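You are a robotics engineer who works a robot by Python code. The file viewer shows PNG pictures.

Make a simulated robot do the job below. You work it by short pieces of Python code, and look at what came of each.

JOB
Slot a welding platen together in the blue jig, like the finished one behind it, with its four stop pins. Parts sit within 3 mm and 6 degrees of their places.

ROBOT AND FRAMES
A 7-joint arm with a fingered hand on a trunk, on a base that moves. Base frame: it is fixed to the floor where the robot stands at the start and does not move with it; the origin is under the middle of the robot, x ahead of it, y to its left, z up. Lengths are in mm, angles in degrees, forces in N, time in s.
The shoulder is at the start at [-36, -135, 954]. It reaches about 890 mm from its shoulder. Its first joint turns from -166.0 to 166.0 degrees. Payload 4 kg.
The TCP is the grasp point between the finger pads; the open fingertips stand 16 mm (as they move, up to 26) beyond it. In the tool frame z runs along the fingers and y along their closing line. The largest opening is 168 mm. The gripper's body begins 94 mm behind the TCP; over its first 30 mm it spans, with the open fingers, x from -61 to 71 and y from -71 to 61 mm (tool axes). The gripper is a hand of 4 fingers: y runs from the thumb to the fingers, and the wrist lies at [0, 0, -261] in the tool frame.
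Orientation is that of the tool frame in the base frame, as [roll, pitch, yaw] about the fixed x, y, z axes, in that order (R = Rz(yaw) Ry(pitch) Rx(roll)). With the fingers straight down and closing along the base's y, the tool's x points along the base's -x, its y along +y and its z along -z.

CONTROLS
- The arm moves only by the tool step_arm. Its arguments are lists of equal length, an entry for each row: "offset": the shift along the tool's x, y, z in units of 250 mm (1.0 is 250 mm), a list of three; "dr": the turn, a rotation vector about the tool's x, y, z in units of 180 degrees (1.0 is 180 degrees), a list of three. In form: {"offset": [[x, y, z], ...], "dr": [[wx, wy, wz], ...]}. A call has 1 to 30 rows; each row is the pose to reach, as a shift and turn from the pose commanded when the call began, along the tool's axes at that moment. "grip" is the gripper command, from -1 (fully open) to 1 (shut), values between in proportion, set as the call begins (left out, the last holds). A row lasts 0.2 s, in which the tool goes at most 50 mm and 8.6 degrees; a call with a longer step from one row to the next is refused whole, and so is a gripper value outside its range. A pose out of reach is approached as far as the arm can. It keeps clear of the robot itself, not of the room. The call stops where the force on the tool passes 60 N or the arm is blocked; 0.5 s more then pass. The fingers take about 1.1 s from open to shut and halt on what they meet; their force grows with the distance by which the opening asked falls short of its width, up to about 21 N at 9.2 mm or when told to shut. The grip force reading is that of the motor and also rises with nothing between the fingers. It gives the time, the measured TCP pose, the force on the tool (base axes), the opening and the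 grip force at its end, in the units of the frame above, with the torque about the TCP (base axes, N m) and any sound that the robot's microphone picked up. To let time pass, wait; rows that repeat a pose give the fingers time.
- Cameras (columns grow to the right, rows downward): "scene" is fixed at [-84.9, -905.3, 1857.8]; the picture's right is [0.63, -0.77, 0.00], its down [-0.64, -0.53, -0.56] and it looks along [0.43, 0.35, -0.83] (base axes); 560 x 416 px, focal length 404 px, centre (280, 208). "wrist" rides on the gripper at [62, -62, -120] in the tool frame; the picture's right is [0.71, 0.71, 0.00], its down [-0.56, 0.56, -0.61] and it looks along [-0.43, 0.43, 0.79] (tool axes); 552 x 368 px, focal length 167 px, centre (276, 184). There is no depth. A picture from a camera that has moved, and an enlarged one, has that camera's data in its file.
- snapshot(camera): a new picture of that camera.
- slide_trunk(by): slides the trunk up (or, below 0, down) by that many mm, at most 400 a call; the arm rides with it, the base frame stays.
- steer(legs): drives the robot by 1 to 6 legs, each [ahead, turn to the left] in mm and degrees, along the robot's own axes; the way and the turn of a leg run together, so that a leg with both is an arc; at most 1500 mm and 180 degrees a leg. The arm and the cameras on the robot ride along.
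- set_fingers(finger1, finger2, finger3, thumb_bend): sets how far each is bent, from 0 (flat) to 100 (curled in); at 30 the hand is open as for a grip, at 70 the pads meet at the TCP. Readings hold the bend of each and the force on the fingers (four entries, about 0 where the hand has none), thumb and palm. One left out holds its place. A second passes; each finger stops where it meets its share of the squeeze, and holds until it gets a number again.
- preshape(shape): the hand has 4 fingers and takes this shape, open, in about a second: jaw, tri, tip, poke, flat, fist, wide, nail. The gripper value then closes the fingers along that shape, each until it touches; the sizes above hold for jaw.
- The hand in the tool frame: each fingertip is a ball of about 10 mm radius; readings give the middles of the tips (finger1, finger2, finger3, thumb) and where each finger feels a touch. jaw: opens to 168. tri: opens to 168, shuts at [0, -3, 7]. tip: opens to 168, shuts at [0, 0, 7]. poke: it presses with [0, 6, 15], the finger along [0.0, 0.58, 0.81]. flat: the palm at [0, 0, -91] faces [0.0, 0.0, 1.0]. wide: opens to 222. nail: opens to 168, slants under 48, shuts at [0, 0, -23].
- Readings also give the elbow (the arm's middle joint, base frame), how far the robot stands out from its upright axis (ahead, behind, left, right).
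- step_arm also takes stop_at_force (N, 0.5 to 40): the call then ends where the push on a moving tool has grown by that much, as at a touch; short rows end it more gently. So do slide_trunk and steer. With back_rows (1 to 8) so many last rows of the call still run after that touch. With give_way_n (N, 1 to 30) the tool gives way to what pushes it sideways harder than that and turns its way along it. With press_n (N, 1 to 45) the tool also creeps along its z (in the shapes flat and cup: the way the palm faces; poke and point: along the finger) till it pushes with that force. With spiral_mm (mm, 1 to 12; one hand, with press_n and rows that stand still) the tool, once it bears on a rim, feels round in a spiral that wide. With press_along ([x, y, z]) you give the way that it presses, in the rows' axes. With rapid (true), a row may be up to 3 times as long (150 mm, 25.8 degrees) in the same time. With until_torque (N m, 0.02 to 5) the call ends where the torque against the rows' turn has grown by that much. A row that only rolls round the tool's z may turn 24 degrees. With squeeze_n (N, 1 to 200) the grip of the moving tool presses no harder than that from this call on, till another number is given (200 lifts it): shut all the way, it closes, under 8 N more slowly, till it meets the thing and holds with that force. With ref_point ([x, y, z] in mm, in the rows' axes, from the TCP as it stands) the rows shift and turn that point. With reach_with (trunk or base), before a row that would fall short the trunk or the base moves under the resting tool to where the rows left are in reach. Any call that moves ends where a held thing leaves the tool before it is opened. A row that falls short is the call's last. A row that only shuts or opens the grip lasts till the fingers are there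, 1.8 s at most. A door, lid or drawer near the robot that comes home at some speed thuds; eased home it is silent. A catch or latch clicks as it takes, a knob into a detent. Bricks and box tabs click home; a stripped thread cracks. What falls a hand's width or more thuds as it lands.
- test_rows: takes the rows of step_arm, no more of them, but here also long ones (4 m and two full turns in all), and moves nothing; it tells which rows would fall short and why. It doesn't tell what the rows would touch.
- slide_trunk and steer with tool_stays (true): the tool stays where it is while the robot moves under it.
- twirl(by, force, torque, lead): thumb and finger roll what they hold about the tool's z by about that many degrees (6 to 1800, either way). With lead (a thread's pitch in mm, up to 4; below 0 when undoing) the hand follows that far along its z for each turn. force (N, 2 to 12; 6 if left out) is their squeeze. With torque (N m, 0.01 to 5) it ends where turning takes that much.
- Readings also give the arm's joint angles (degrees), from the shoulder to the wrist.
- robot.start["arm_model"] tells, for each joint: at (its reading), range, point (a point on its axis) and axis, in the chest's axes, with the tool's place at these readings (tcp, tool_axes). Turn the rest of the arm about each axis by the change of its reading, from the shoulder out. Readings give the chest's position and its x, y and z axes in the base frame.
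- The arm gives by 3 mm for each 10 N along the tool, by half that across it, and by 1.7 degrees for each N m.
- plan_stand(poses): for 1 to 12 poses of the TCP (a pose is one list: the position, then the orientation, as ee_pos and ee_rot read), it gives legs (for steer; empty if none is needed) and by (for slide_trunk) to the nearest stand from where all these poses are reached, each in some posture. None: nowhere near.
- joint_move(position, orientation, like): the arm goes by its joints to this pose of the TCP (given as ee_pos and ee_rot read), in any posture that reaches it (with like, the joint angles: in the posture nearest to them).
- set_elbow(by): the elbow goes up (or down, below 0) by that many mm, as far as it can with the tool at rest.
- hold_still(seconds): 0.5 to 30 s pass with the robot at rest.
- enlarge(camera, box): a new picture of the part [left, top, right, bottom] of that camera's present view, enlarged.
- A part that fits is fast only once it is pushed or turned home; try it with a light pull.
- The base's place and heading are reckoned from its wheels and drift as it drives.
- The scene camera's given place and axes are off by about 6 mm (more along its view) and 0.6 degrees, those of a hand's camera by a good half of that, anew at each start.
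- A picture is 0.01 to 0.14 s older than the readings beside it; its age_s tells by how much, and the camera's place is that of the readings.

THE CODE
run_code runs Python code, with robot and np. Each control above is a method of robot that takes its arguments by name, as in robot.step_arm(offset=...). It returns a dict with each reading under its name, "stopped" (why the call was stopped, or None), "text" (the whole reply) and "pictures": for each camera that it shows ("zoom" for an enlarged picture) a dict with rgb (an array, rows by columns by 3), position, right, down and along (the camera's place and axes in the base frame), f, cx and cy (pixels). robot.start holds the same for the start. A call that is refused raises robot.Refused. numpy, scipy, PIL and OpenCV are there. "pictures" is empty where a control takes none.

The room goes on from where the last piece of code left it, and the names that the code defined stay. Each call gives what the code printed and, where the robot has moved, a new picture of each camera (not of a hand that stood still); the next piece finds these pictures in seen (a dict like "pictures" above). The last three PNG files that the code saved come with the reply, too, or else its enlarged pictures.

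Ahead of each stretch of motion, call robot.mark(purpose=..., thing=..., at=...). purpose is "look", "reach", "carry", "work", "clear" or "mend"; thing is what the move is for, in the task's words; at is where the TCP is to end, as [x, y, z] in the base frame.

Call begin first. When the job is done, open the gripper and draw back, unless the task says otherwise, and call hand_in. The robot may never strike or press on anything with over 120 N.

Request:
begin()

```text
The code runs in /workdir/runs/start0.
t: 0.0
ee_pos: [52.7, -312.9, 1066.5]
ee_rot: [180.0, 0.1, 180.0]
contact_force: [-0.4, 0.5, 0.4]
wrist_torque: [-0.02, 0.03, 0.01]
grip_width: 168.0
gripper_force: 0.0
shape: jaw
bend: [30.0, 30.0, 30.0, 30.0]
finger forces: [0.1, 0.0, 0.0, 0.1, 0.1, 0.0]
fingertips: [[92.7, 0.3, 7.1], [0.3, 93.1, 7.1], [-93.0, 0.0, 7.1], [-0.3, -92.5, 6.7]]
joint angles: [125.4, -41.8, -20.0, 110.0, -66.4, 90.0, -107.2]
elbow: [-40.6, -79.7, 1291.6]
trunk travel left (down, up): [-517.0, 73.0]
robot x, y, heading: [2.2, 0.4, -0.1]
stands out: [255.0, 255.0, 267.0, 417.0]
chest position: [1.0, 0.7, 1034.0]
chest axes: [[1.0, 0.0, 0.0001], [0.0, 1.0, 0.0], [-0.0001, 0.0, 1.0]]
at 0 s; pictures: scene, wrist
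```

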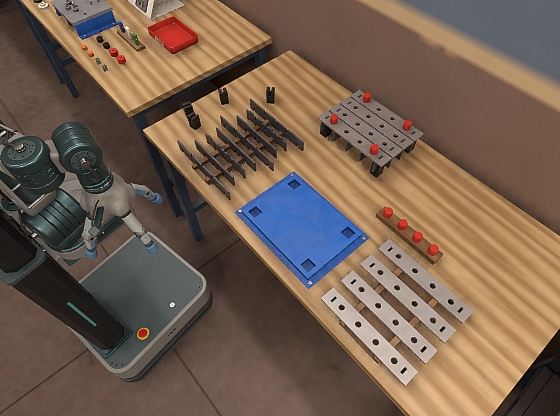

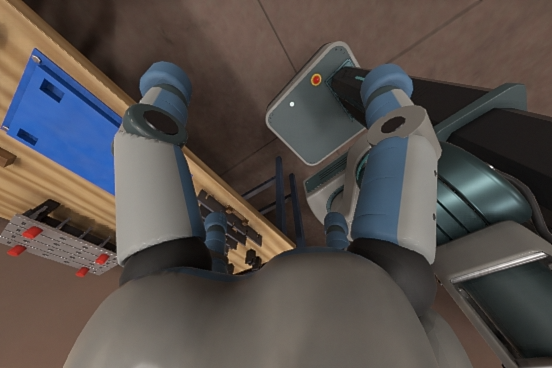

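```python
from PIL import Image
import json
print({k:v for k,v in robot.start.items() if k not in('pictures','text')})
for k,v in robot.start['pictures'].items(): print(k,{a:b for a,b in v.items() if a!='rgb'})
def zoom(box,name,cam='scene'):
    r=robot.enlarge(camera=cam,box=box)
    p=r['pictures']['zoom']
    Image.fromarray(p['rgb']).save(name)
    print(name,p['rgb'].shape,{a:b for a,b in p.items() if a!='rgb'})
    return p
z1=zoom([310,80,430,185],'z1.png')
z2=zoom([170,80,310,205],'z2.png')
z3=zoom([230,165,375,295],'z3.png')
```

```text
{'stopped': None, 't': 0.0, 'ee_pos': [52.7, -312.9, 1066.5], 'ee_rot': [180.0, 0.1, 180.0], 'contact_force': [-0.4, 0.5, 0.4], 'wrist_torque': [-0.02, 0.03, 0.01], 'grip_width': 168.0, 'gripper_force': 0.0, 'shape': 'jaw', 'bend': [30.0, 30.0, 30.0, 30.0], 'finger forces': [0.1, 0.0, 0.0, 0.1, 0.1, 0.0], 'fingertips': [[92.7, 0.3, 7.1], [0.3, 93.1, 7.1], [-93.0, 0.0, 7.1], [-0.3, -92.5, 6.7]], 'joint angles': [125.4, -41.8, -20.0, 110.0, -66.4, 90.0, -107.2], 'elbow': [-40.6, -79.7, 1291.6], 'trunk travel left (down, up)': [-517.0, 73.0], 'robot x, y, heading': [2.2, 0.4, -0.1], 'stands out': [255.0, 255.0, 267.0, 417.0], 'chest position': [1.0, 0.7, 1034.0], 'chest axes': [[1.0, 0.0, 0.0001], [0.0, 1.0, 0.0], [-0.0001, 0.0, 1.0]], 'arm_model': {'at': [125.4, -41.84, -20.01, 110.01, -66.38, 90.0, -107.18], 'range': [[-164.0, 164.0], [-135.0, 135.0], [-84.0, 118.0], [2.0, 147.0], [-84.0, 84.0], [-115.0, 115.0], [-172.0, 172.0]], 'point': [[60.1, 0.0, -159.7], [-36.1, -135.3, -79.7], [-36.1, -135.3, 0.1], [-42.4, -79.6, 258.8], [-18.6, -289.8, 294.8], [52.9, -311.9, 294.8], [52.9, -311.9, 224.8]], 'axis': [[-0.0001, 0.0, -1.0], [-0.0001, 0.0, -1.0], [0.9937, 0.1121, -0.0001], [0.9937, 0.1121, -0.0001], [-0.0001, 0.0, -1.0], [0.2954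, 0.9554, -0.0001], [0.0, 0.0, -1.0]], 'slides': [False, False, False, False, False, False, False], 'tcp': [52.9, -312.0, 34.0], 'tool_axes': [[-1.0, -0.0001, 0.0], [-0.0001, 1.0, 0.0], [0.0, 0.0, -1.0]]}}
scene {'position': array([ -84.9, -905.3, 1857.8]), 'right': array([ 0.6349, -0.7726,  0.    ]), 'down': array([-0.6423, -0.5278, -0.5558]), 'along': array([ 0.4294,  0.3529, -0.8313]), 'f': 404.5, 'cx': 280.0, 'cy': 208.0, 'age_s': 0.072}
wrist {'position': array([  -8. , -372.9, 1187.3]), 'right': array([-7.064e-01,  7.078e-01, -1.000e-04]), 'down': array([0.5588, 0.558 , 0.6136]), 'along': array([ 0.4343,  0.4334, -0.7896]), 'f': 166.7, 'cx': 276.0, 'cy': 184.0, 'age_s': 0.084}
z1.png (416, 560, 3) {'position': array([ -84.9, -905.3, 1857.8]), 'right': array([ 0.6349, -0.7726,  0.    ]), 'down': array([-0.6423, -0.5278, -0.5558]), 'along': array([ 0.4294,  0.3529, -0.8313]), 'f': 1602.5, 'cx': -76.6, 'cy': 507.1, 'age_s': 0.072}
z2.png (416, 560, 3) {'position': array([ -84.9, -905.3, 1857.8]), 'right': array([ 0.6349, -0.7726,  0.    ]), 'down': array([-0.6423, -0.5278, -0.5558]), 'along': array([ 0.4294,  0.3529, -0.8313]), 'f': 1346.1, 'cx': 413.1, 'cy': 426.0, 'age_s': 0.072}
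z3.png (416, 560, 3) {'position': array([ -84.9, -905.3, 1857.8]), 'right': array([ 0.6349, -0.7726,  0.    ]), 'down': array([-0.6423, -0.5278, -0.5558]), 'along': array([ 0.4294,  0.3529, -0.8313]), 'f': 1294.3, 'cx': 208.0, 'cy': 137.6, 'age_s': 0.072}
at 0 s; pictures: z1.png, z2.png, z3.png
```

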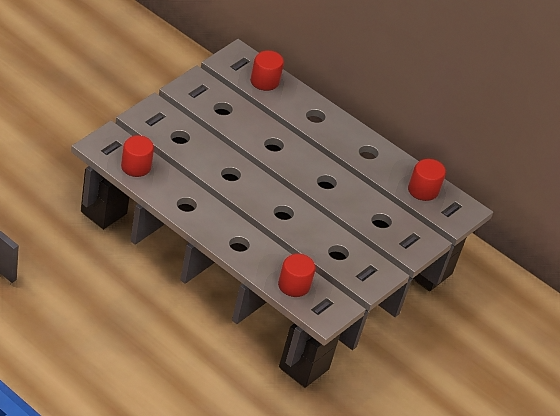

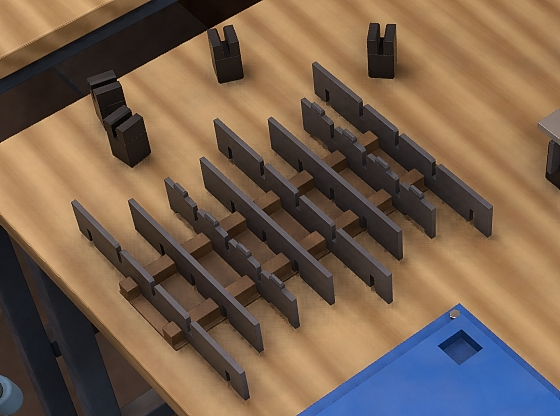

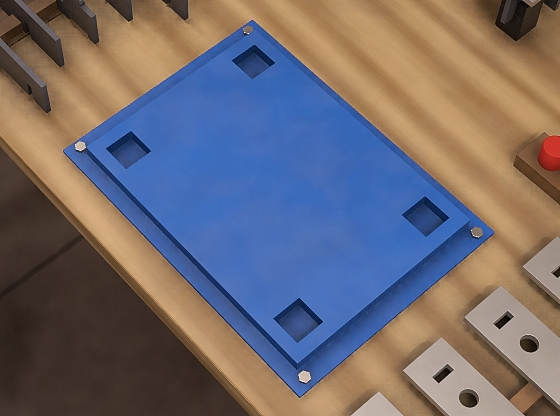

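```python
def zoom(box,name,cam='scene',up=2):
    r=robot.enlarge(camera=cam,box=box)
    p=r['pictures']['zoom']
    im=Image.fromarray(p['rgb']); im=im.resize((im.width*up,im.height*up),Image.LANCZOS); im.save(name)
    print(name,p['rgb'].shape,p['f'],p['cx'],p['cy'])
    return p
z4=zoom([172,125,265,200],'z1.png')
z5=zoom([220,95,313,170],'z2.png')
z6=zoom([315,200,480,390],'z3.png')
```

```text
z1.png (416, 560, 3) 2243.5 621.1 460.4
z2.png (416, 560, 3) 2243.5 354.9 626.8
z3.png (416, 560, 3) 885.6 22.7 17.5
at 0 s; pictures: z1.png, z2.png, z3.png
```

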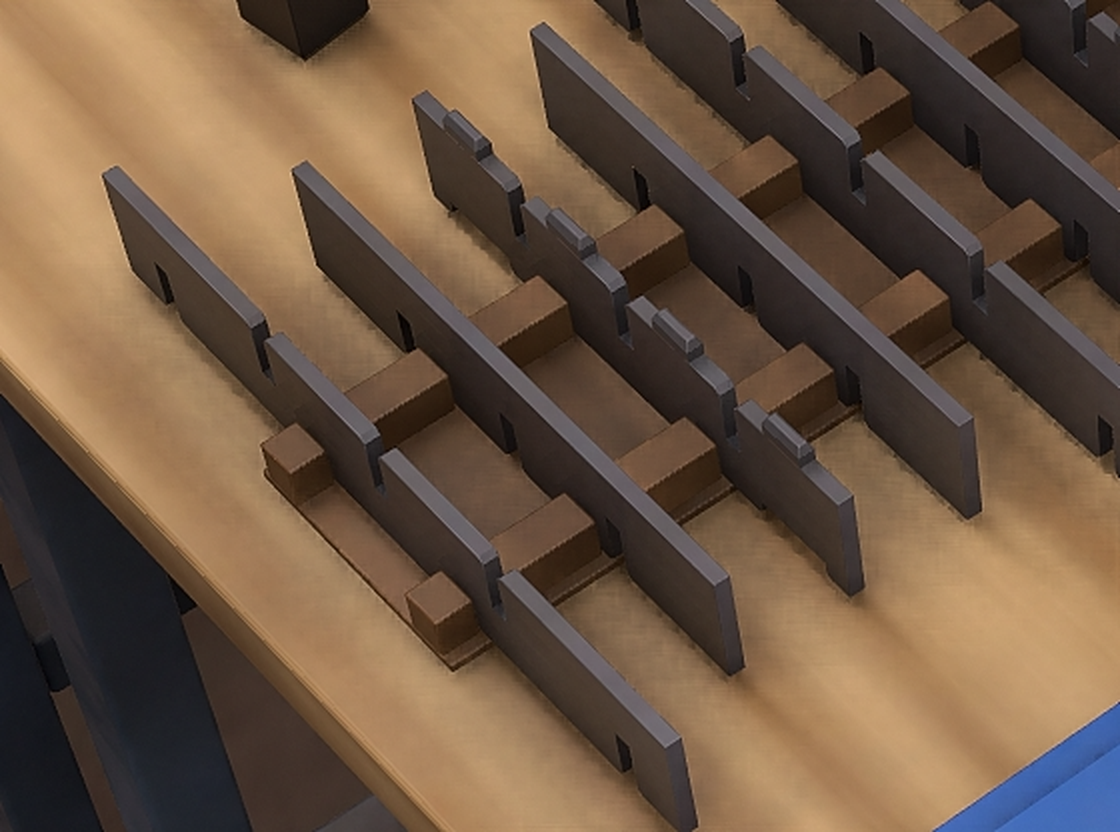

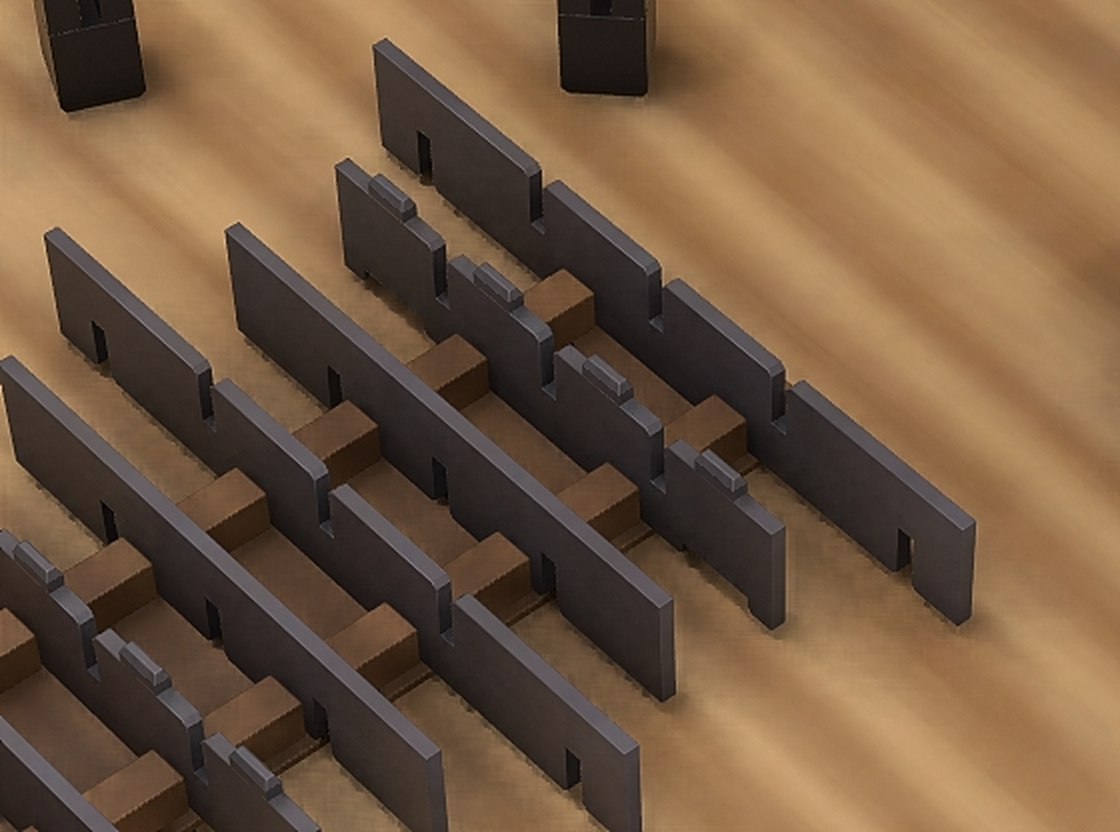

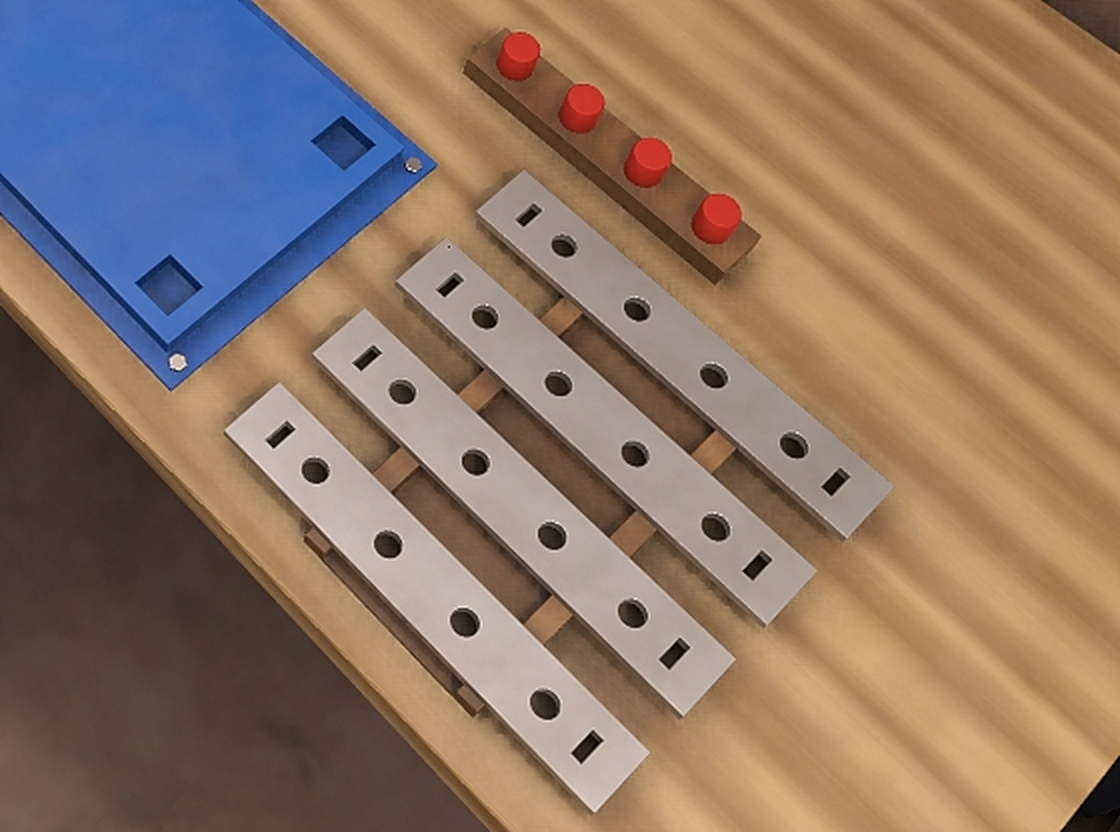

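```python
z7=zoom([175,80,285,135],'z1.png')
z8=zoom([350,125,430,185],'z2.png')
z9=zoom([312,95,392,155],'z3.png')
```

```text
z1.png (416, 560, 3) 2059.2 534.5 719.6
z2.png (416, 560, 3) 2804.4 -482.7 575.5
z3.png (416, 560, 3) 2804.4 -219.2 783.5
at 0 s; pictures: z1.png, z2.png, z3.png
```

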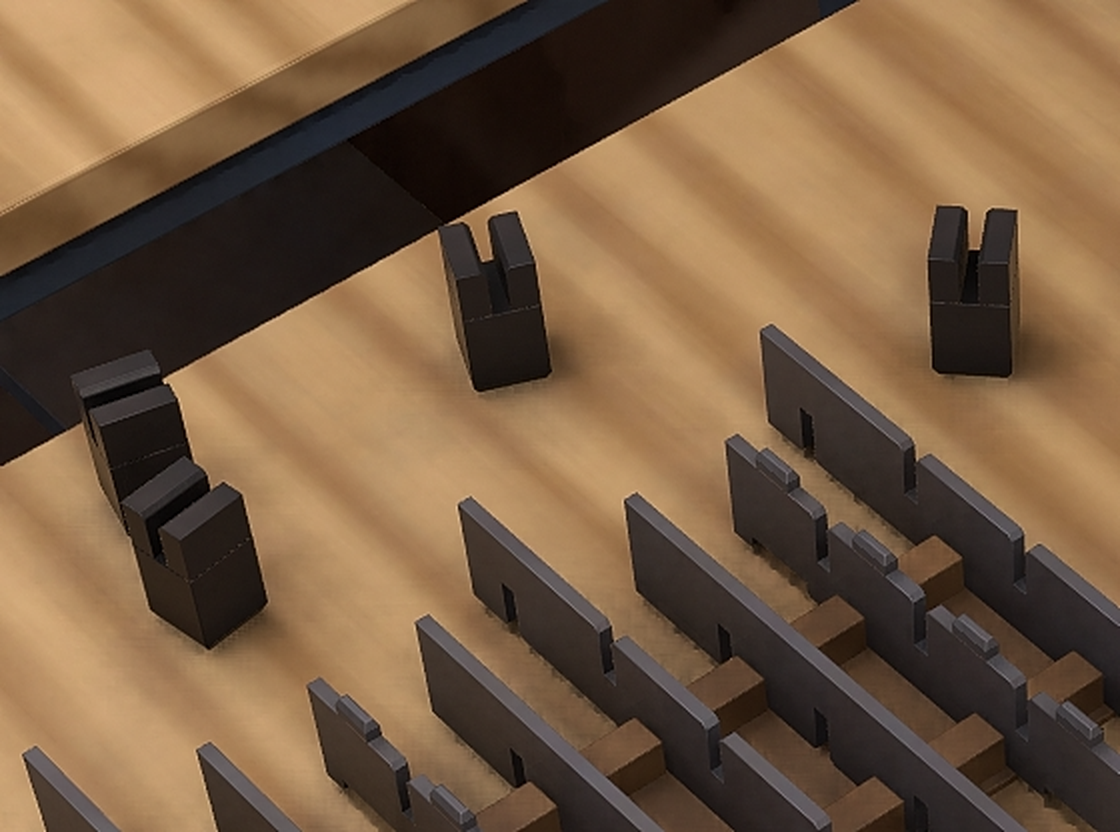

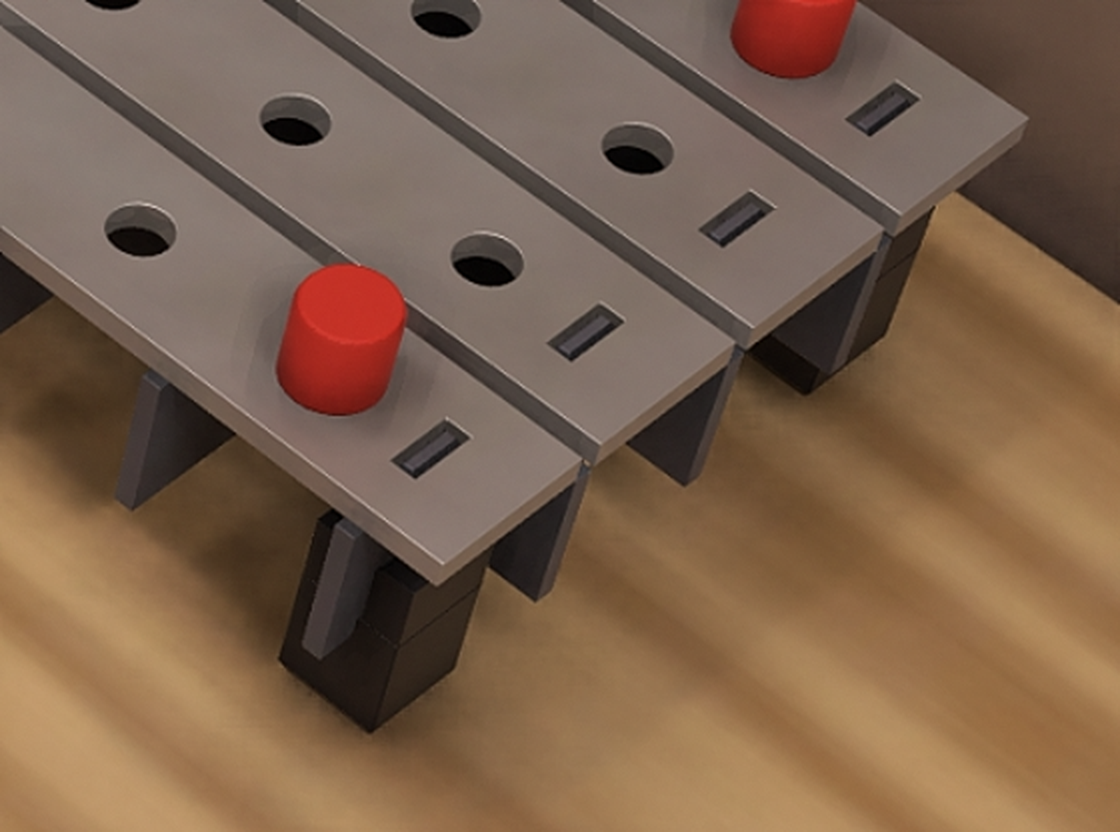

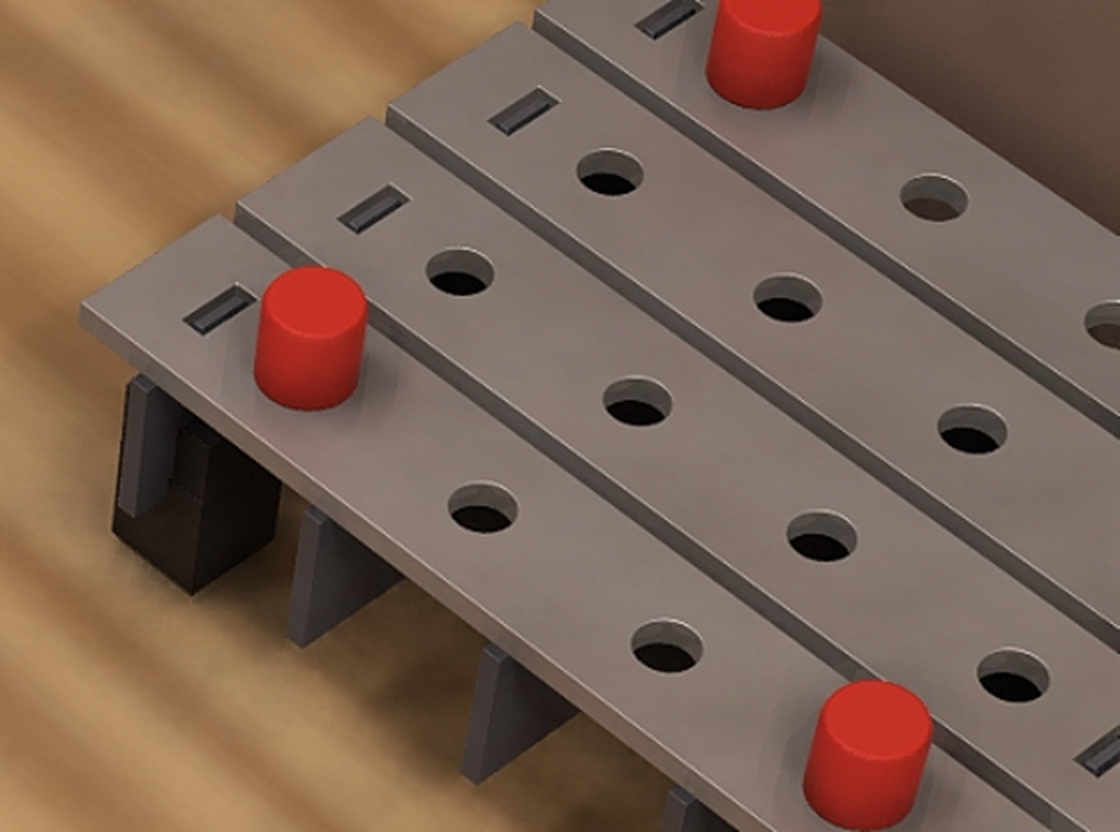

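```python
w1=zoom([0,40,130,170],'z1.png','wrist')
w2=zoom([0,185,130,285],'z2.png','wrist')
w3=zoom([180,170,300,280],'z3.png','wrist')
```

```text
z1.png (368, 552, 3) 472.0 781.3 407.6
z2.png (368, 552, 3) 613.5 1015.7 -3.7
z3.png (368, 552, 3) 557.8 396.4 46.8
at 0 s; pictures: z1.png, z2.png, z3.png
```

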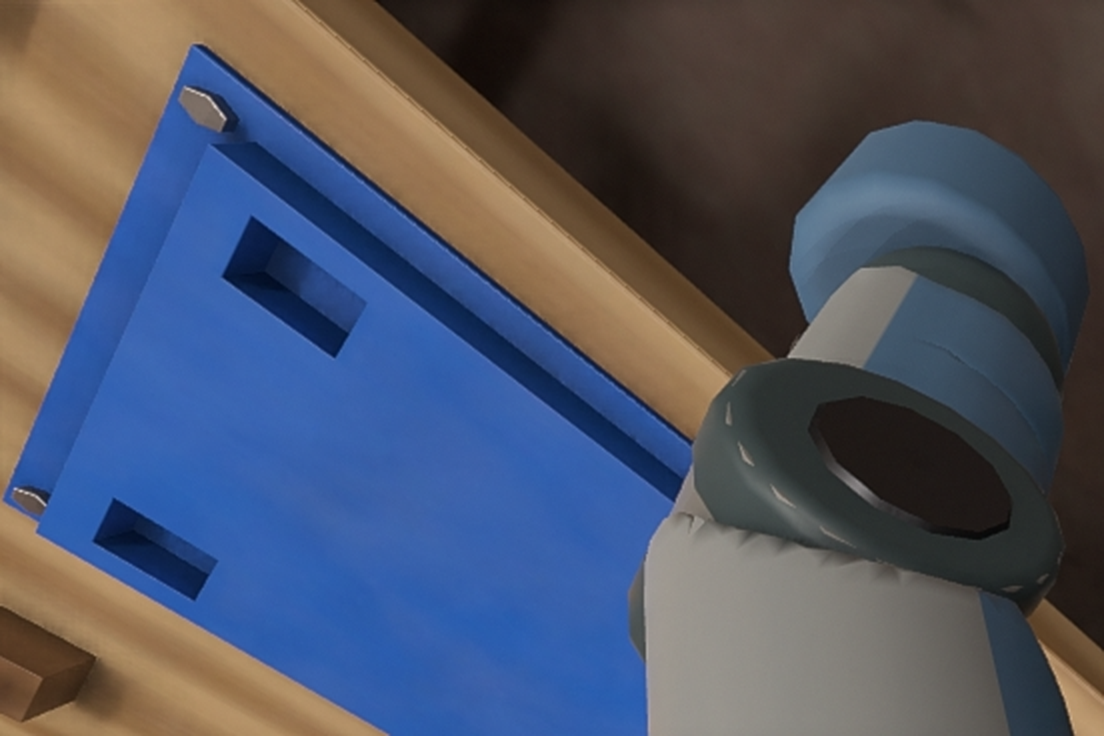

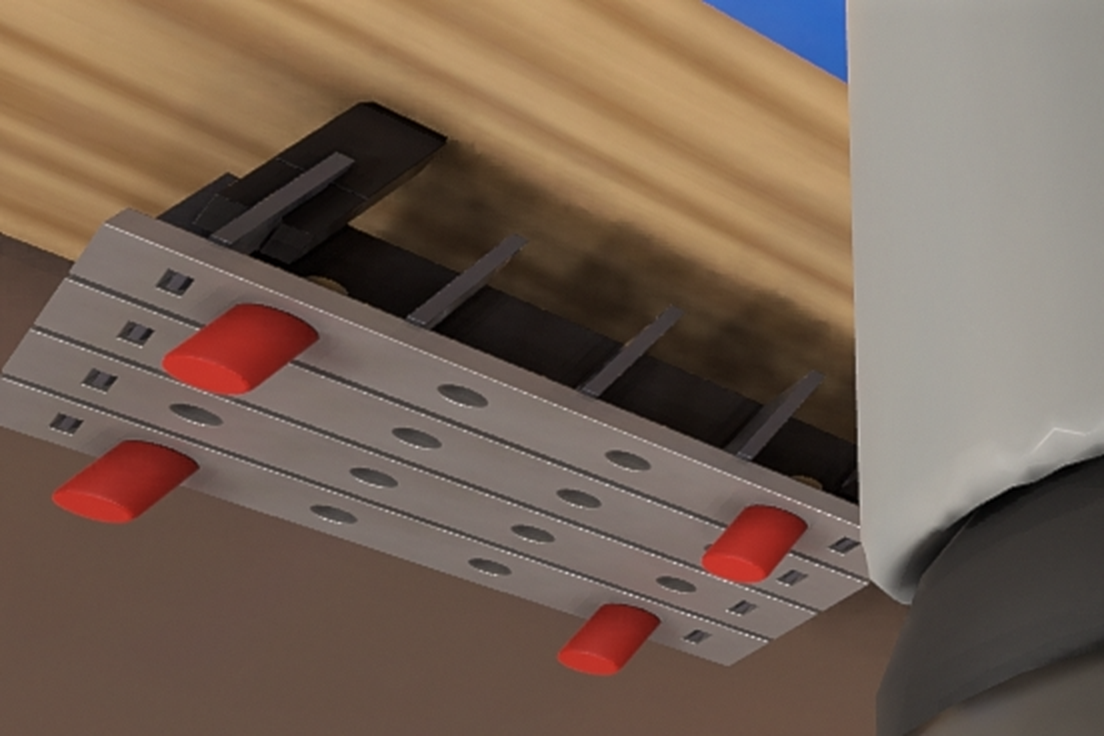

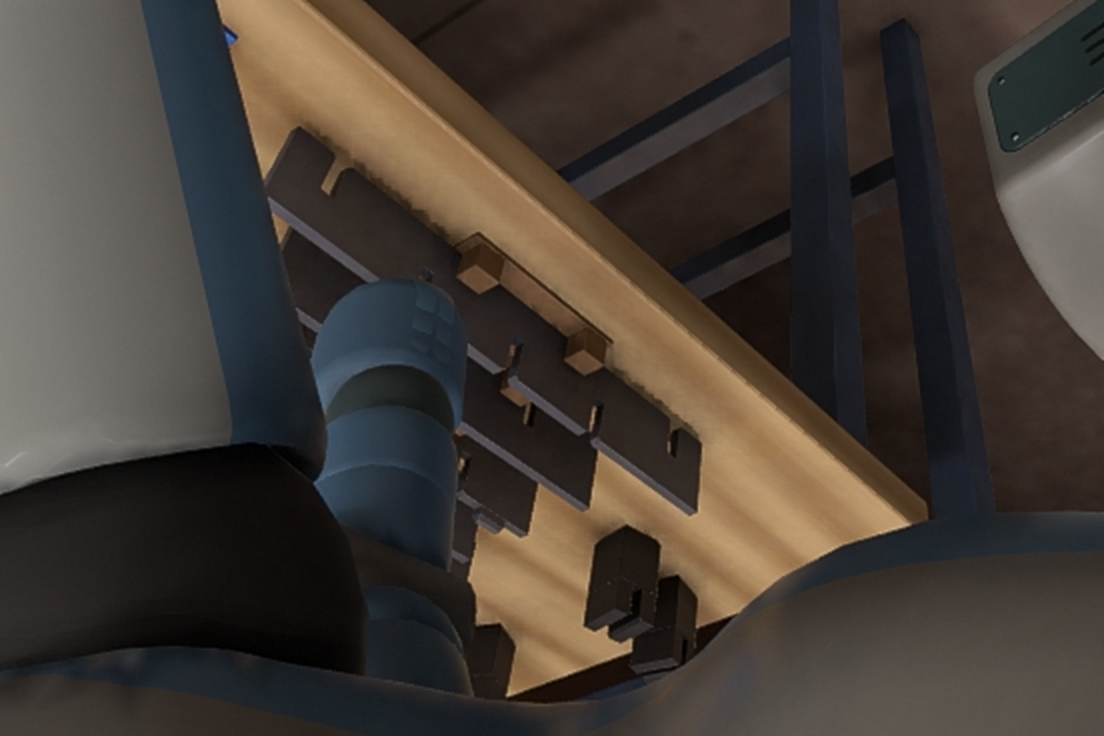

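```python
from scipy.spatial.transform import Rotation as Rot
from scipy.optimize import least_squares
import cv2
np.set_printoptions(precision=2,suppress=True,linewidth=160)
def ray(p,u,v,up=1):
    u=u/up; v=v/up
    d=np.array(p['along'])+np.array(p['right'])*(u-p['cx'])/p['f']+np.array(p['down'])*(v-p['cy'])/p['f']
    return np.array(p['position'],float),d/np.linalg.norm(d)
def onz(p,u,v,z,up=1):
    o,d=ray(p,u,v,up); return o+d*(z-o[2])/d[2]
def tri(*rays):
    A=np.zeros((3,3));b=np.zeros(3)
    for o,d in rays:
        M=np.eye(3)-np.outer(d,d);A+=M;b+=M@o
    X=np.linalg.solve(A,b)
    return X,[round(float(np.linalg.norm(np.cross(X-o,d))),1) for o,d in rays]
def proj(p,X,up=1):
    X=np.asarray(X,float)-p['position']
    z=X@p['along']
    return np.stack([(X@p['right']/z*p['f']+p['cx'])*up,(X@p['down']/z*p['f']+p['cy'])*up],-1)
for a,b in [((298,343),(254,216)),((274,320),(367,303)),((298,298),(335,357)),((322,319),(222,277)),((427,237),(115,499)),((402,216),(217,562)),((425,197),(195,600)),((449,216),(93,541)),((300,397),(198,45)),((495,233),(4,498))]:
    print(tri(ray(z3,*a),ray(w1,*b,2)))
print('model')
for a,b in [((186,204),(627,460)),((239,243),(463,395)),((338,252),(196,414)),((316,116),(489,567)),((368,152),(334,514))]:
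    print(tri(ray(z1,*a),ray(w2,*b,2)))
print('rib')
print(tri(ray(z4,103,173,2),ray(w3,697,512,2)))
print(tri(ray(z4,668,747,2),ray(w3,268,197,2)))
j1=zoom([232,168,312,228],'z1.png')
j2=zoom([290,222,372,290],'z2.png')
```

```text
(array([ 335.26, -661.5 ,  809.72]), [3.5, 3.5])
(array([ 340.87, -630.86,  808.77]), [2.5, 2.5])
(array([ 370.45, -635.07,  810.6 ]), [3.0, 3.0])
(array([ 365.25, -665.19,  812.65]), [4.3, 4.3])
(array([ 496.54, -689.17,  811.96]), [2.0, 2.0])
(array([ 501.28, -657.97,  812.06]), [1.0, 1.0])
(array([ 531.73, -663.26,  811.81]), [1.6, 1.6])
(array([ 526.27, -693.48,  813.46]), [3.1, 3.1])
(array([ 300.7 , -690.42,  795.15]), [4.2, 4.2])
(array([ 547.81, -733.47,  798.09]), [2.5, 2.5])
model
(array([ 799.07, -464.61,  878.52]), [0.9, 0.9])
(array([ 789.28, -524.25,  878.7 ]), [0.2, 0.2])
(array([ 821.83, -592.42,  896.91]), [7.0, 7.0])
(array([ 958.97, -492.97,  879.82]), [1.2, 1.2])
(array([ 947.76, -552.19,  880.48]), [0.5, 0.5])
rib
(array([437.68, -10.95, 830.53]), [6.5, 6.5])
(array([ 392.54, -300.33,  825.82]), [3.0, 3.0])
z1.png (416, 560, 3) 2804.4 335.5 277.3
z2.png (416, 560, 3) 2474.5 -32.0 -85.6
at 0 s; pictures: z1.png, z2.png
```

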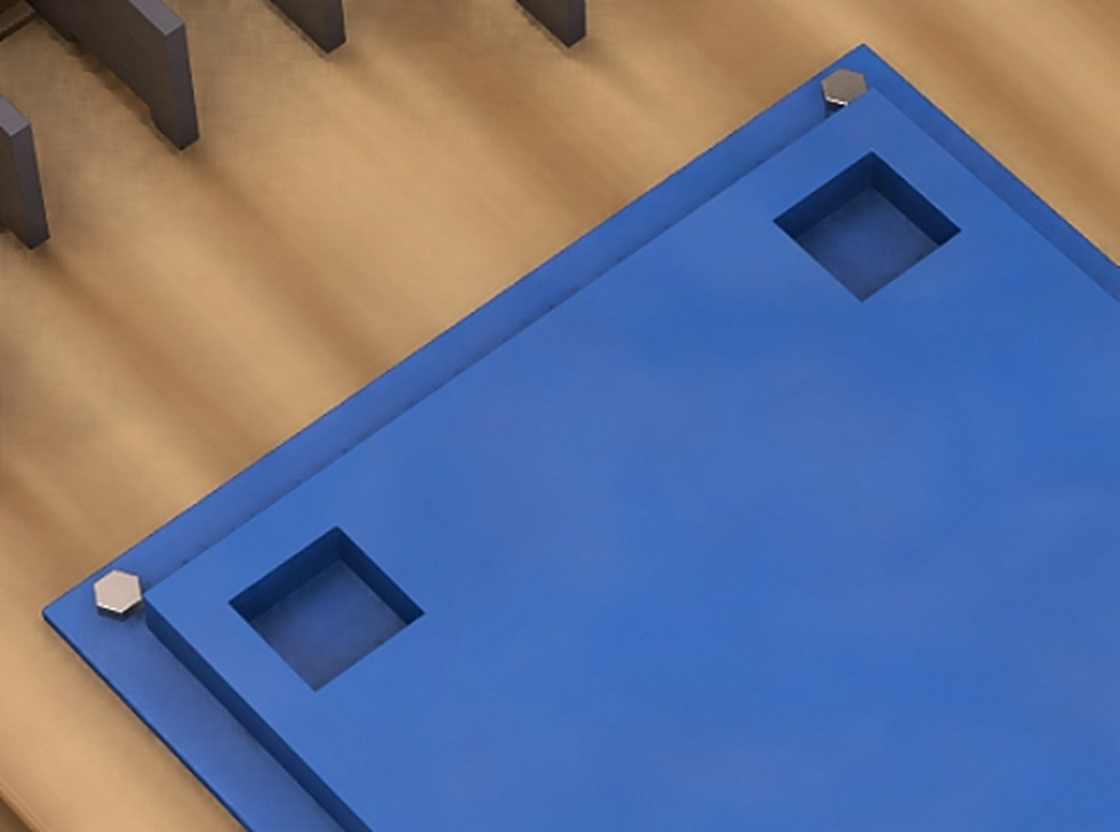

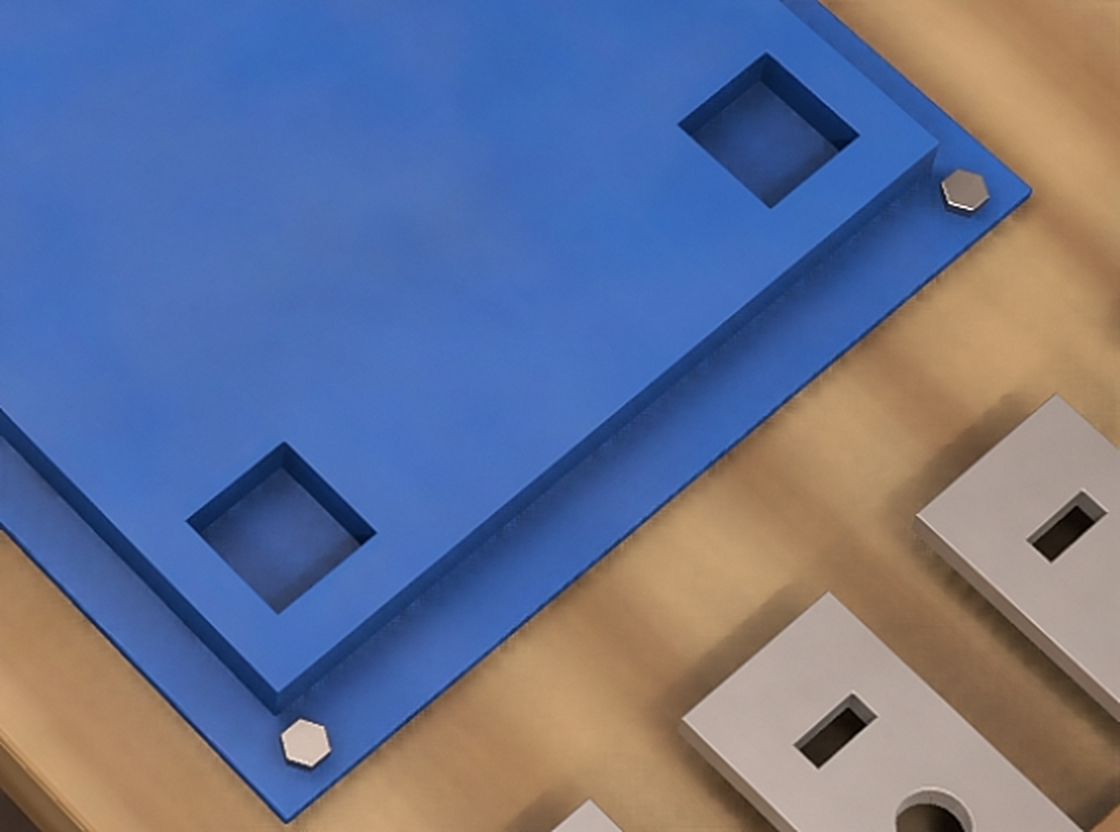

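```python
import time
SZ={'scene':(560,416),'wrist':(552,368)}
def hires(cam,box=None,s=6):
    W,H=SZ[cam]
    if box is None: box=[0,0,W,H]
    l,t,r,b=[float(v) for v in box]
    l=max(0,np.floor(l));t=max(0,np.floor(t));r=min(W,np.ceil(r));b=min(H,np.ceil(b))
    tw,th=W/s,H/s
    out=np.zeros((int((b-t)*s),int((r-l)*s),3),np.uint8)
    xs=np.arange(0,out.shape[1],W-12);ys=np.arange(0,out.shape[0],H-12)
    for y in ys:
        for x in xs:
            x0=min(l*s+x,W*s-W);y0=min(t*s+y,H*s-H)
            p=robot.enlarge(camera=cam,box=[x0/s,y0/s,x0/s+tw,y0/s+th])['pictures']['zoom']
            ox=(W/2*s-p['cx'])-l*s; oy=(H/2*s-p['cy'])-t*s
            if abs(ox-round(ox))>0.15 or abs(oy-round(oy))>0.15: print('offs',ox,oy,p['f'])
            ox=int(round(ox));oy=int(round(oy))
            a0=max(0,ox+(3 if x>0 else 0));b0=max(0,oy+(3 if y>0 else 0));a1=min(out.shape[1],ox+W);b1=min(out.shape[0],oy+H)
            out[b0:b1,a0:a1]=p['rgb'][b0-oy:b1-oy,a0-ox:a1-ox]
    q={k:np.array(p[k],float) for k in('position','right','down','along')}
    q.update(rgb=out,f=p['f'],cx=(W/2-l)*s,cy=(H/2-t)*s,cam=cam)
    return q
t0=time.time()
S0=hires('scene')
print(time.time()-t0,S0['f'],S0['rgb'].shape)
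W0=hires('wrist',[0,0,300,300])
print(time.time()-t0,W0['f'])
Image.fromarray(S0['rgb']).resize((1400,1040),Image.LANCZOS).save('z1.png')
```

```text
offs -0.599999999999909 -0.40000000000009095 2427.8
offs 548.5999999999999 0.900000000000091 2425.2
offs 1096.0 -0.40000000000009095 2427.8
offs 1644.0 -0.40000000000009095 2427.8
offs 2191.4 0.900000000000091 2425.2
offs 2740.6 -0.40000000000009095 2427.8
offs 2800.6 -0.40000000000009095 2427.8
offs 1.599999999999909 404.6 2424.6
offs 548.8 404.6 2424.6
offs 1096.4 404.6 2424.6
offs 1643.7 404.6 2424.6
offs 2191.2 404.6 2424.6
offs 2738.8 404.6 2424.6
offs 2798.4 404.6 2424.6
offs -0.599999999999909 808.0 2427.8
offs 548.5999999999999 808.3 2425.2
offs 2191.4 808.3 2425.2
offs 2740.6 808.0 2427.8
offs 2800.6 808.0 2427.8
offs -0.599999999999909 1212.0 2427.8
offs 548.5999999999999 1211.8 2425.2
offs 2191.4 1211.8 2425.2
offs 2740.6 1212.0 2427.8
offs 2800.6 1212.0 2427.8
offs 1.599999999999909 1615.4 2424.6
offs 548.8 1615.4 2424.6
offs 1096.4 1615.4 2424.6
offs 1643.7 1615.4 2424.6
offs 2191.2 1615.4 2424.6
offs 2738.8 1615.4 2424.6
offs 2798.4 1615.4 2424.6
offs -0.599999999999909 2020.5 2427.8
offs 548.5999999999999 2019.4 2425.2
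offs 1096.0 2020.5 2427.8
offs 1644.0 2020.5 2427.8
offs 2191.4 2019.4 2425.2
offs 2740.6 2020.5 2427.8
offs 2800.6 2020.5 2427.8
offs -0.599999999999909 2080.4 2427.8
offs 548.5999999999999 2079.1 2425.2
offs 1096.0 2080.4 2427.8
offs 1644.0 2080.4 2427.8
offs 2191.4 2079.1 2425.2
offs 2740.6 2080.4 2427.8
offs 2800.6 2080.4 2427.8
23.97268033027649 2427.8 (2496, 3360, 3)
offs 1.7999999999999545 356.6 999.2
offs 540.9000000000001 356.6 999.2
offs 1080.3 356.6 999.2
offs 1619.7 356.6 999.2
offs 1.7999999999999545 1423.5 999.2
offs 540.9000000000001 1423.5 999.2
offs 1080.3 1423.5 999.2
offs 1619.7 1423.5 999.2
35.40010738372803 1000.3
at 0 s; pictures: z1.png
```

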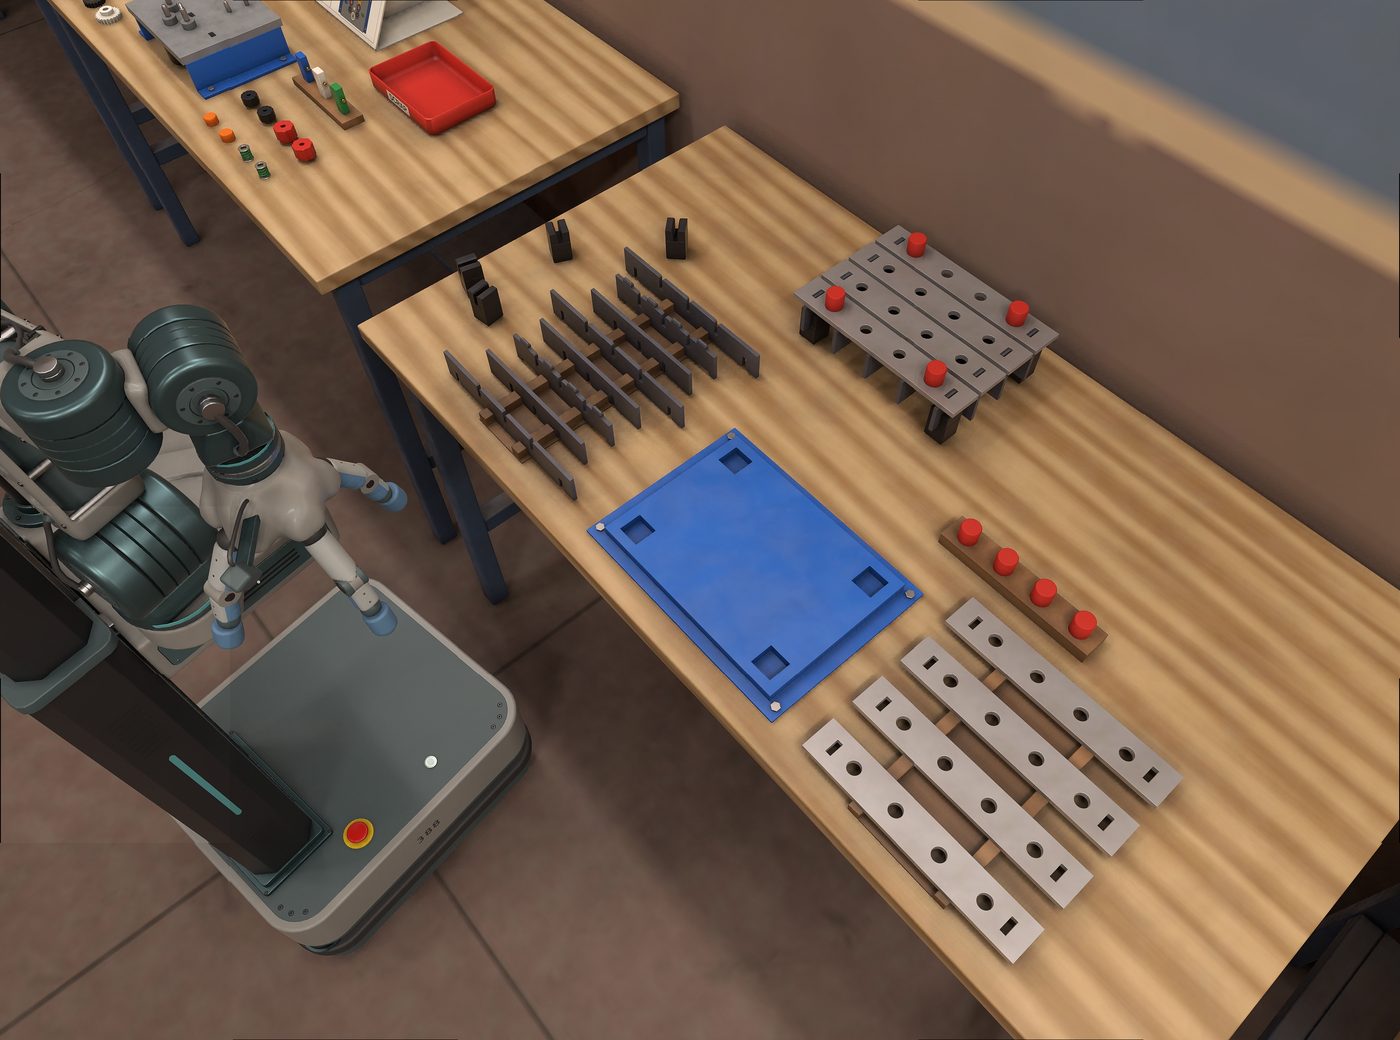

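```python
F0={'scene':2243.5/416*75,'wrist':166.7}
def hires(cam,box=None,s=6):
    W,H=SZ[cam]
    if box is None: box=[0,0,W,H]
    l,t,r,b=[float(v) for v in box]
    l=max(0,np.floor(l));t=max(0,np.floor(t));r=min(W,np.ceil(r));b=min(H,np.ceil(b))
    tw,th=W/s,H/s
    out=np.zeros((int((b-t)*s),int((r-l)*s),3),np.uint8)
    f=F0[cam]*s;cx=(W/2-l)*s;cy=(H/2-t)*s
    xs=np.arange(0,max(1,out.shape[1]-16),W-16);ys=np.arange(0,max(1,out.shape[0]-16),H-16)
    for y in ys:
        for x in xs:
            x0=max(0,min(l*s+x-2,W*s-W));y0=max(0,min(t*s+y-2,H*s-H))
            p=robot.enlarge(camera=cam,box=[x0/s,y0/s,x0/s+tw,y0/s+th])['pictures']['zoom']
            k=f/p['f']
            M=np.array([[k,0,cx-0.5-k*(p['cx']-0.5)],[0,k,cy-0.5-k*(p['cy']-0.5)]])
            x1=int(min(out.shape[1],x+W-4));y1=int(min(out.shape[0],y+H-4));xa=int(x+(4 if x else 0));ya=int(y+(4 if y else 0))
            M[0,2]-=xa;M[1,2]-=ya
            out[ya:y1,xa:x1]=cv2.warpAffine(p['rgb'],M,(x1-xa,y1-ya),flags=cv2.INTER_CUBIC,borderMode=cv2.BORDER_REPLICATE)
    q={k:np.array(p[k],float) for k in('position','right','down','along')}
    q.update(rgb=out,f=f,cx=cx,cy=cy,cam=cam)
    return q
S0=hires('scene'); W0=hires('wrist',[0,0,300,300])
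import pickle
pickle.dump((S0,W0),open('start.pkl','wb'))
ZT=793
def P(p,u,v,z): return onz(p,u,v,z,2)
print('table corners',[onz(S0,u*2.4,v*2.4,ZT) for u,v in[(359,326),(724,126),(1020,1036),(1399,585)]])
print('table leg', onz(S0,497*2.4,603*2.4,0))
pk={'NL':(j1,[(316,691),(229,602),(336,526),(425,613)]),'FL':(j1,[(862,301),(773,221),(872,151),(961,230)]),
'NR':(j2,[(279,613),(187,521),(285,441),(377,532)]),'FR':(j2,[(770,208),(678,125),(766,53),(859,135)])}
C={}
for k,(p,pts) in pk.items():
    X=np.array([P(p,u,v,811) for u,v in pts]);C[k]=X.mean(0)
    print(k,X.mean(0),np.linalg.norm(X-np.roll(X,1,0),axis=1))
for a,b in[('NL','FL'),('NR','FR'),('NR','NL'),('FR','FL')]:
    d=C[b]-C[a];print(a,b,np.linalg.norm(d),np.degrees(np.arctan2(d[1],d[0])))
def height(p,top,bot,zb,up=2):
    B=onz(p,*bot,zb,up); X,e=tri(ray(p,*top,up),(B,np.array([0,0,1.])))
    return X,e
print('pocket depth',height(j1,(336,526),(339,557),799))
print('long rib',height(z5,(962,530),(960,626),ZT+3), height(z5,(374,47),(381,145),ZT+3))
print('cross rib',height(z4,(717,586),(733,676),ZT+3), height(z4,(293,172),(316,263),ZT+3))
print('end rib',height(z4,(838,505),(851,597),ZT+3), height(z4,(413,101),(433,199),ZT+3))
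print('foot',height(z7,(1008,262),(1011,376),ZT),height(z7,(1010,303),(1011,376),ZT),height(z7,(930,262),(933,372),ZT))
print('slat',[P(z6,u,v,ZT+25) for u,v in[(225,430),(277,383),(649,753),(594,808),(279,433),(586,746),(315,469),(388,543),(464,622),(545,704)]])
print('pins',[P(z6,u,v,ZT+50) for u,v in[(520,46),(583,98),(650,153),(719,209)]])
```

```text
table corners [array([412.51, 144.85, 793.  ]), array([1118.46,   30.41,  793.  ]), array([  204.06, -1058.99,   793.  ]), array([  930.74, -1169.46,   793.  ])]
table leg [443.09  79.15   0.  ]
NL [ 396.03 -410.57  811.  ] [31.3  31.04 30.95 31.2 ]
FL [ 556.39 -437.55  811.  ] [31.24 30.87 31.35 30.93]
NR [ 356.16 -646.94  811.  ] [31.21 31.03 31.39 31.15]
FR [ 516.59 -674.34  811.  ] [31.25 30.88 31.19 31.13]
NL FL 162.6119793768377 -9.550555728499102
NR FR 162.75419044221738 -9.689801163090566
NR NL 239.7151434585456 80.4248574235191
FR FL 240.11066423653813 80.45871797739943
pocket depth (array([ 413.63, -397.99,  811.58]), [0.0, 0.0])
long rib (array([ 696.21, -364.15,  839.58]), [0.7, 0.7]) (array([743.81, -79.32, 838.85]), [0.1, 0.1])
cross rib (array([ 435.06, -282.92,  839.16]), [0.3, 0.3]) (array([470.92, -70.17, 837.35]), [0.0, 0.0])
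end rib (array([ 479.05, -289.97,  839.59]), [0.3, 0.3]) (array([513.82, -79.41, 840.07]), [0.2, 0.2])
foot (array([ 822.55, -131.02,  847.02]), [0.2, 0.2]) (array([ 822.72, -131.21,  827.95]), [0.0, 0.0]) (array([ 805.87, -107.25,  845.14]), [0.2, 0.2])
slat [array([ 296.66, -734.56,  818.  ]), array([ 342.1 , -741.48,  818.  ]), array([  294.36, -1027.67,   818.  ]), array([  249.86, -1018.34,   818.  ]), array([ 316.15, -761.32,  818.  ]), array([ 275.39, -998.77,  818.  ]), array([ 311.31, -791.41,  818.  ]), array([ 301.32, -850.64,  818.  ]), array([ 290.46, -910.02,  818.  ]), array([ 280.48, -969.59,  818.  ])]
pins [array([ 639.09, -731.94,  843.  ]), array([ 629.65, -786.51,  843.  ]), array([ 620.2 , -842.18,  843.  ]), array([ 611.29, -897.02,  843.  ])]
at 0 s; pictures: 159_zoom.png, 160_zoom.png, 161_zoom.png
```

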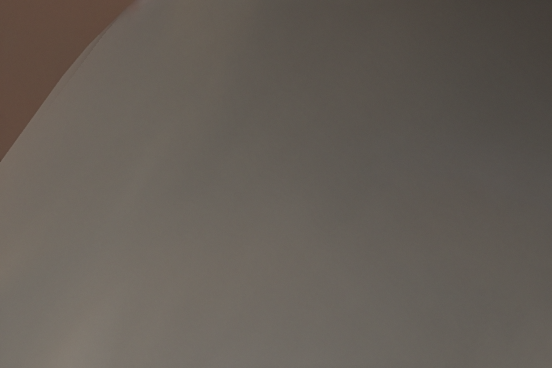

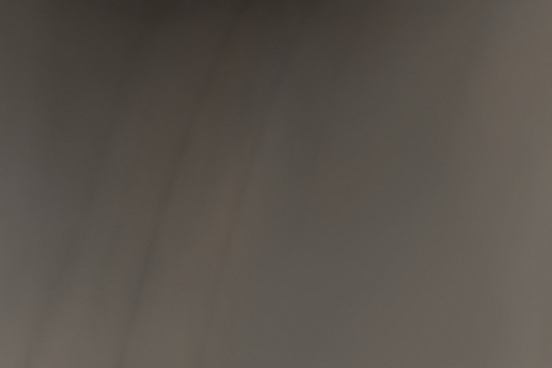

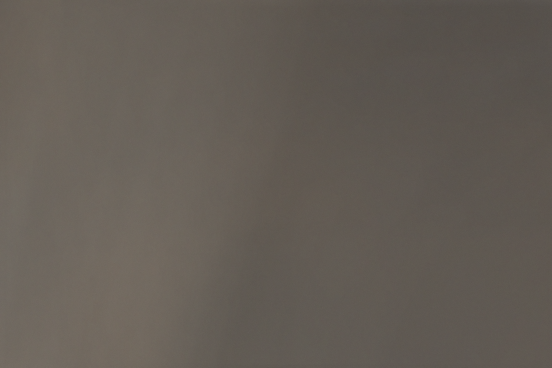

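```python
def show(p,box=None,name='z1.png',up=1.0,gamma=1.0):
    im=p['rgb'] if box is None else p['rgb'][int(box[1]):int(box[3]),int(box[0]):int(box[2])]
    if gamma!=1: im=(255*(im/255.)**gamma).astype(np.uint8)
    im=Image.fromarray(im)
    if up!=1: im=im.resize((int(im.width*up),int(im.height*up)),Image.LANCZOS)
    im.save(name)
show(S0,[0,600,1400,2350],'z1.png',0.7,0.7)
Wf=hires('wrist',s=2); show(Wf,None,'z2.png',1.2,0.7)
pts={'foot1':[470,20,830],'foot2':[490,100,830],'foot3':[660,30,830],'foot4':[825,-110,830],'rib1':[410,-160,830],'rib8':[720,-220,830],'NL':[396,-410,840],'FR':[516,-674,840],'NR':[356,-647,930],'slat1':[295,-880,820],'slat4':[500,-915,820],'pin':[611,-897,830]}
print(robot.plan_stand(poses=[v+[180,0,170] for v in pts.values()]))
print(robot.plan_stand(poses=[v+[180,0,170] for k,v in pts.items() if k[:4] not in('slat','pin')]))
am=robot.start['arm_model']
def fk(q,links=False):
    T=np.eye(4);out=[]
    for i in range(7):
        a=np.array(am['axis'][i],float);a/=np.linalg.norm(a);p=np.array(am['point'][i],float)
        out.append(T[:3,:3]@p+T[:3,3])
        R=Rot.from_rotvec(a*np.radians(q[i]-am['at'][i])).as_matrix()
        M=np.eye(4);M[:3,:3]=R;M[:3,3]=p-R@p
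        T=T@M
    pos=T[:3,:3]@np.array(am['tcp'])+T[:3,3];R=T[:3,:3]@np.array(am['tool_axes']).T
    return (pos,R,np.array(out)) if links else (pos,R)
lo,hi=np.array(am['range']).T
print(fk(np.zeros(7),True))
for h in(-100,-150,-200,-250,-280):
    best=0
    for tr in range(6):
        q0=np.array([0,0,40,30,0,20,0.])+np.random.randn(7)*15;q0=np.clip(q0,lo+1,hi-1)
        def res(q):
            p,R=fk(q);return np.r_[(p[2]-h)*3,R[:2,2]*3000,(1200-p[0])*0.05,p[1]]
        s=least_squares(res,q0,bounds=(lo,hi));p,R=fk(s.x)
        if p[0]>best and abs(p[2]-h)<2 and R[2,2]<0: best=p[0];bq=s.x
    print(h,best-60,bq)
```

```text
{'stopped': None, 'text': 'legs: None\nby: None', 'legs': None, 'by': None, 'pictures': {}}
{'stopped': None, 'text': 'legs: [[0.0, -56.3], [270.4, 0.0], [0.0, 146.3]]\nby: 0.0', 'legs': [[0.0, -56.3], [270.4, 0.0], [0.0, 146.3]], 'by': 0.0, 'pictures': {}}
(array([226.13,   0.04, 809.52]), array([[ 0., -1.,  0.],
       [ 1.,  0.,  0.],
       [-0.,  0.,  1.]]), array([[  60.1 ,    0.  , -159.7 ],
       [ 226.13,   -0.05,  -79.73],
       [ 226.13,   -0.05,    0.07],
       [ 262.01,   -0.1 ,  262.33],
       [ 226.03,   -0.01,  473.88],
       [ 226.03,   -0.  ,  548.72],
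       [ 226.03,    0.01,  618.72]]))
-100 695.7331341102883 [ -0.02   0.02  65.32  14.96  -0.01  99.71 169.9 ]
-150 708.3924457416329 [  -0.02    0.02   70.67   14.96   -0.02   94.37 -171.69]
-200 716.222404900316 [ -0.    -0.01  75.91  14.95   0.11  89.14 146.4 ]
-250 719.4548704579872 [  -0.     -0.01   81.1    14.95    0.02   83.95 -142.07]
-280 719.2427815686586 [ -0.02   0.02  84.21  14.95   0.01  80.84 169.94]
at 0 s; pictures: scene, wrist, z1.png, z2.png
```

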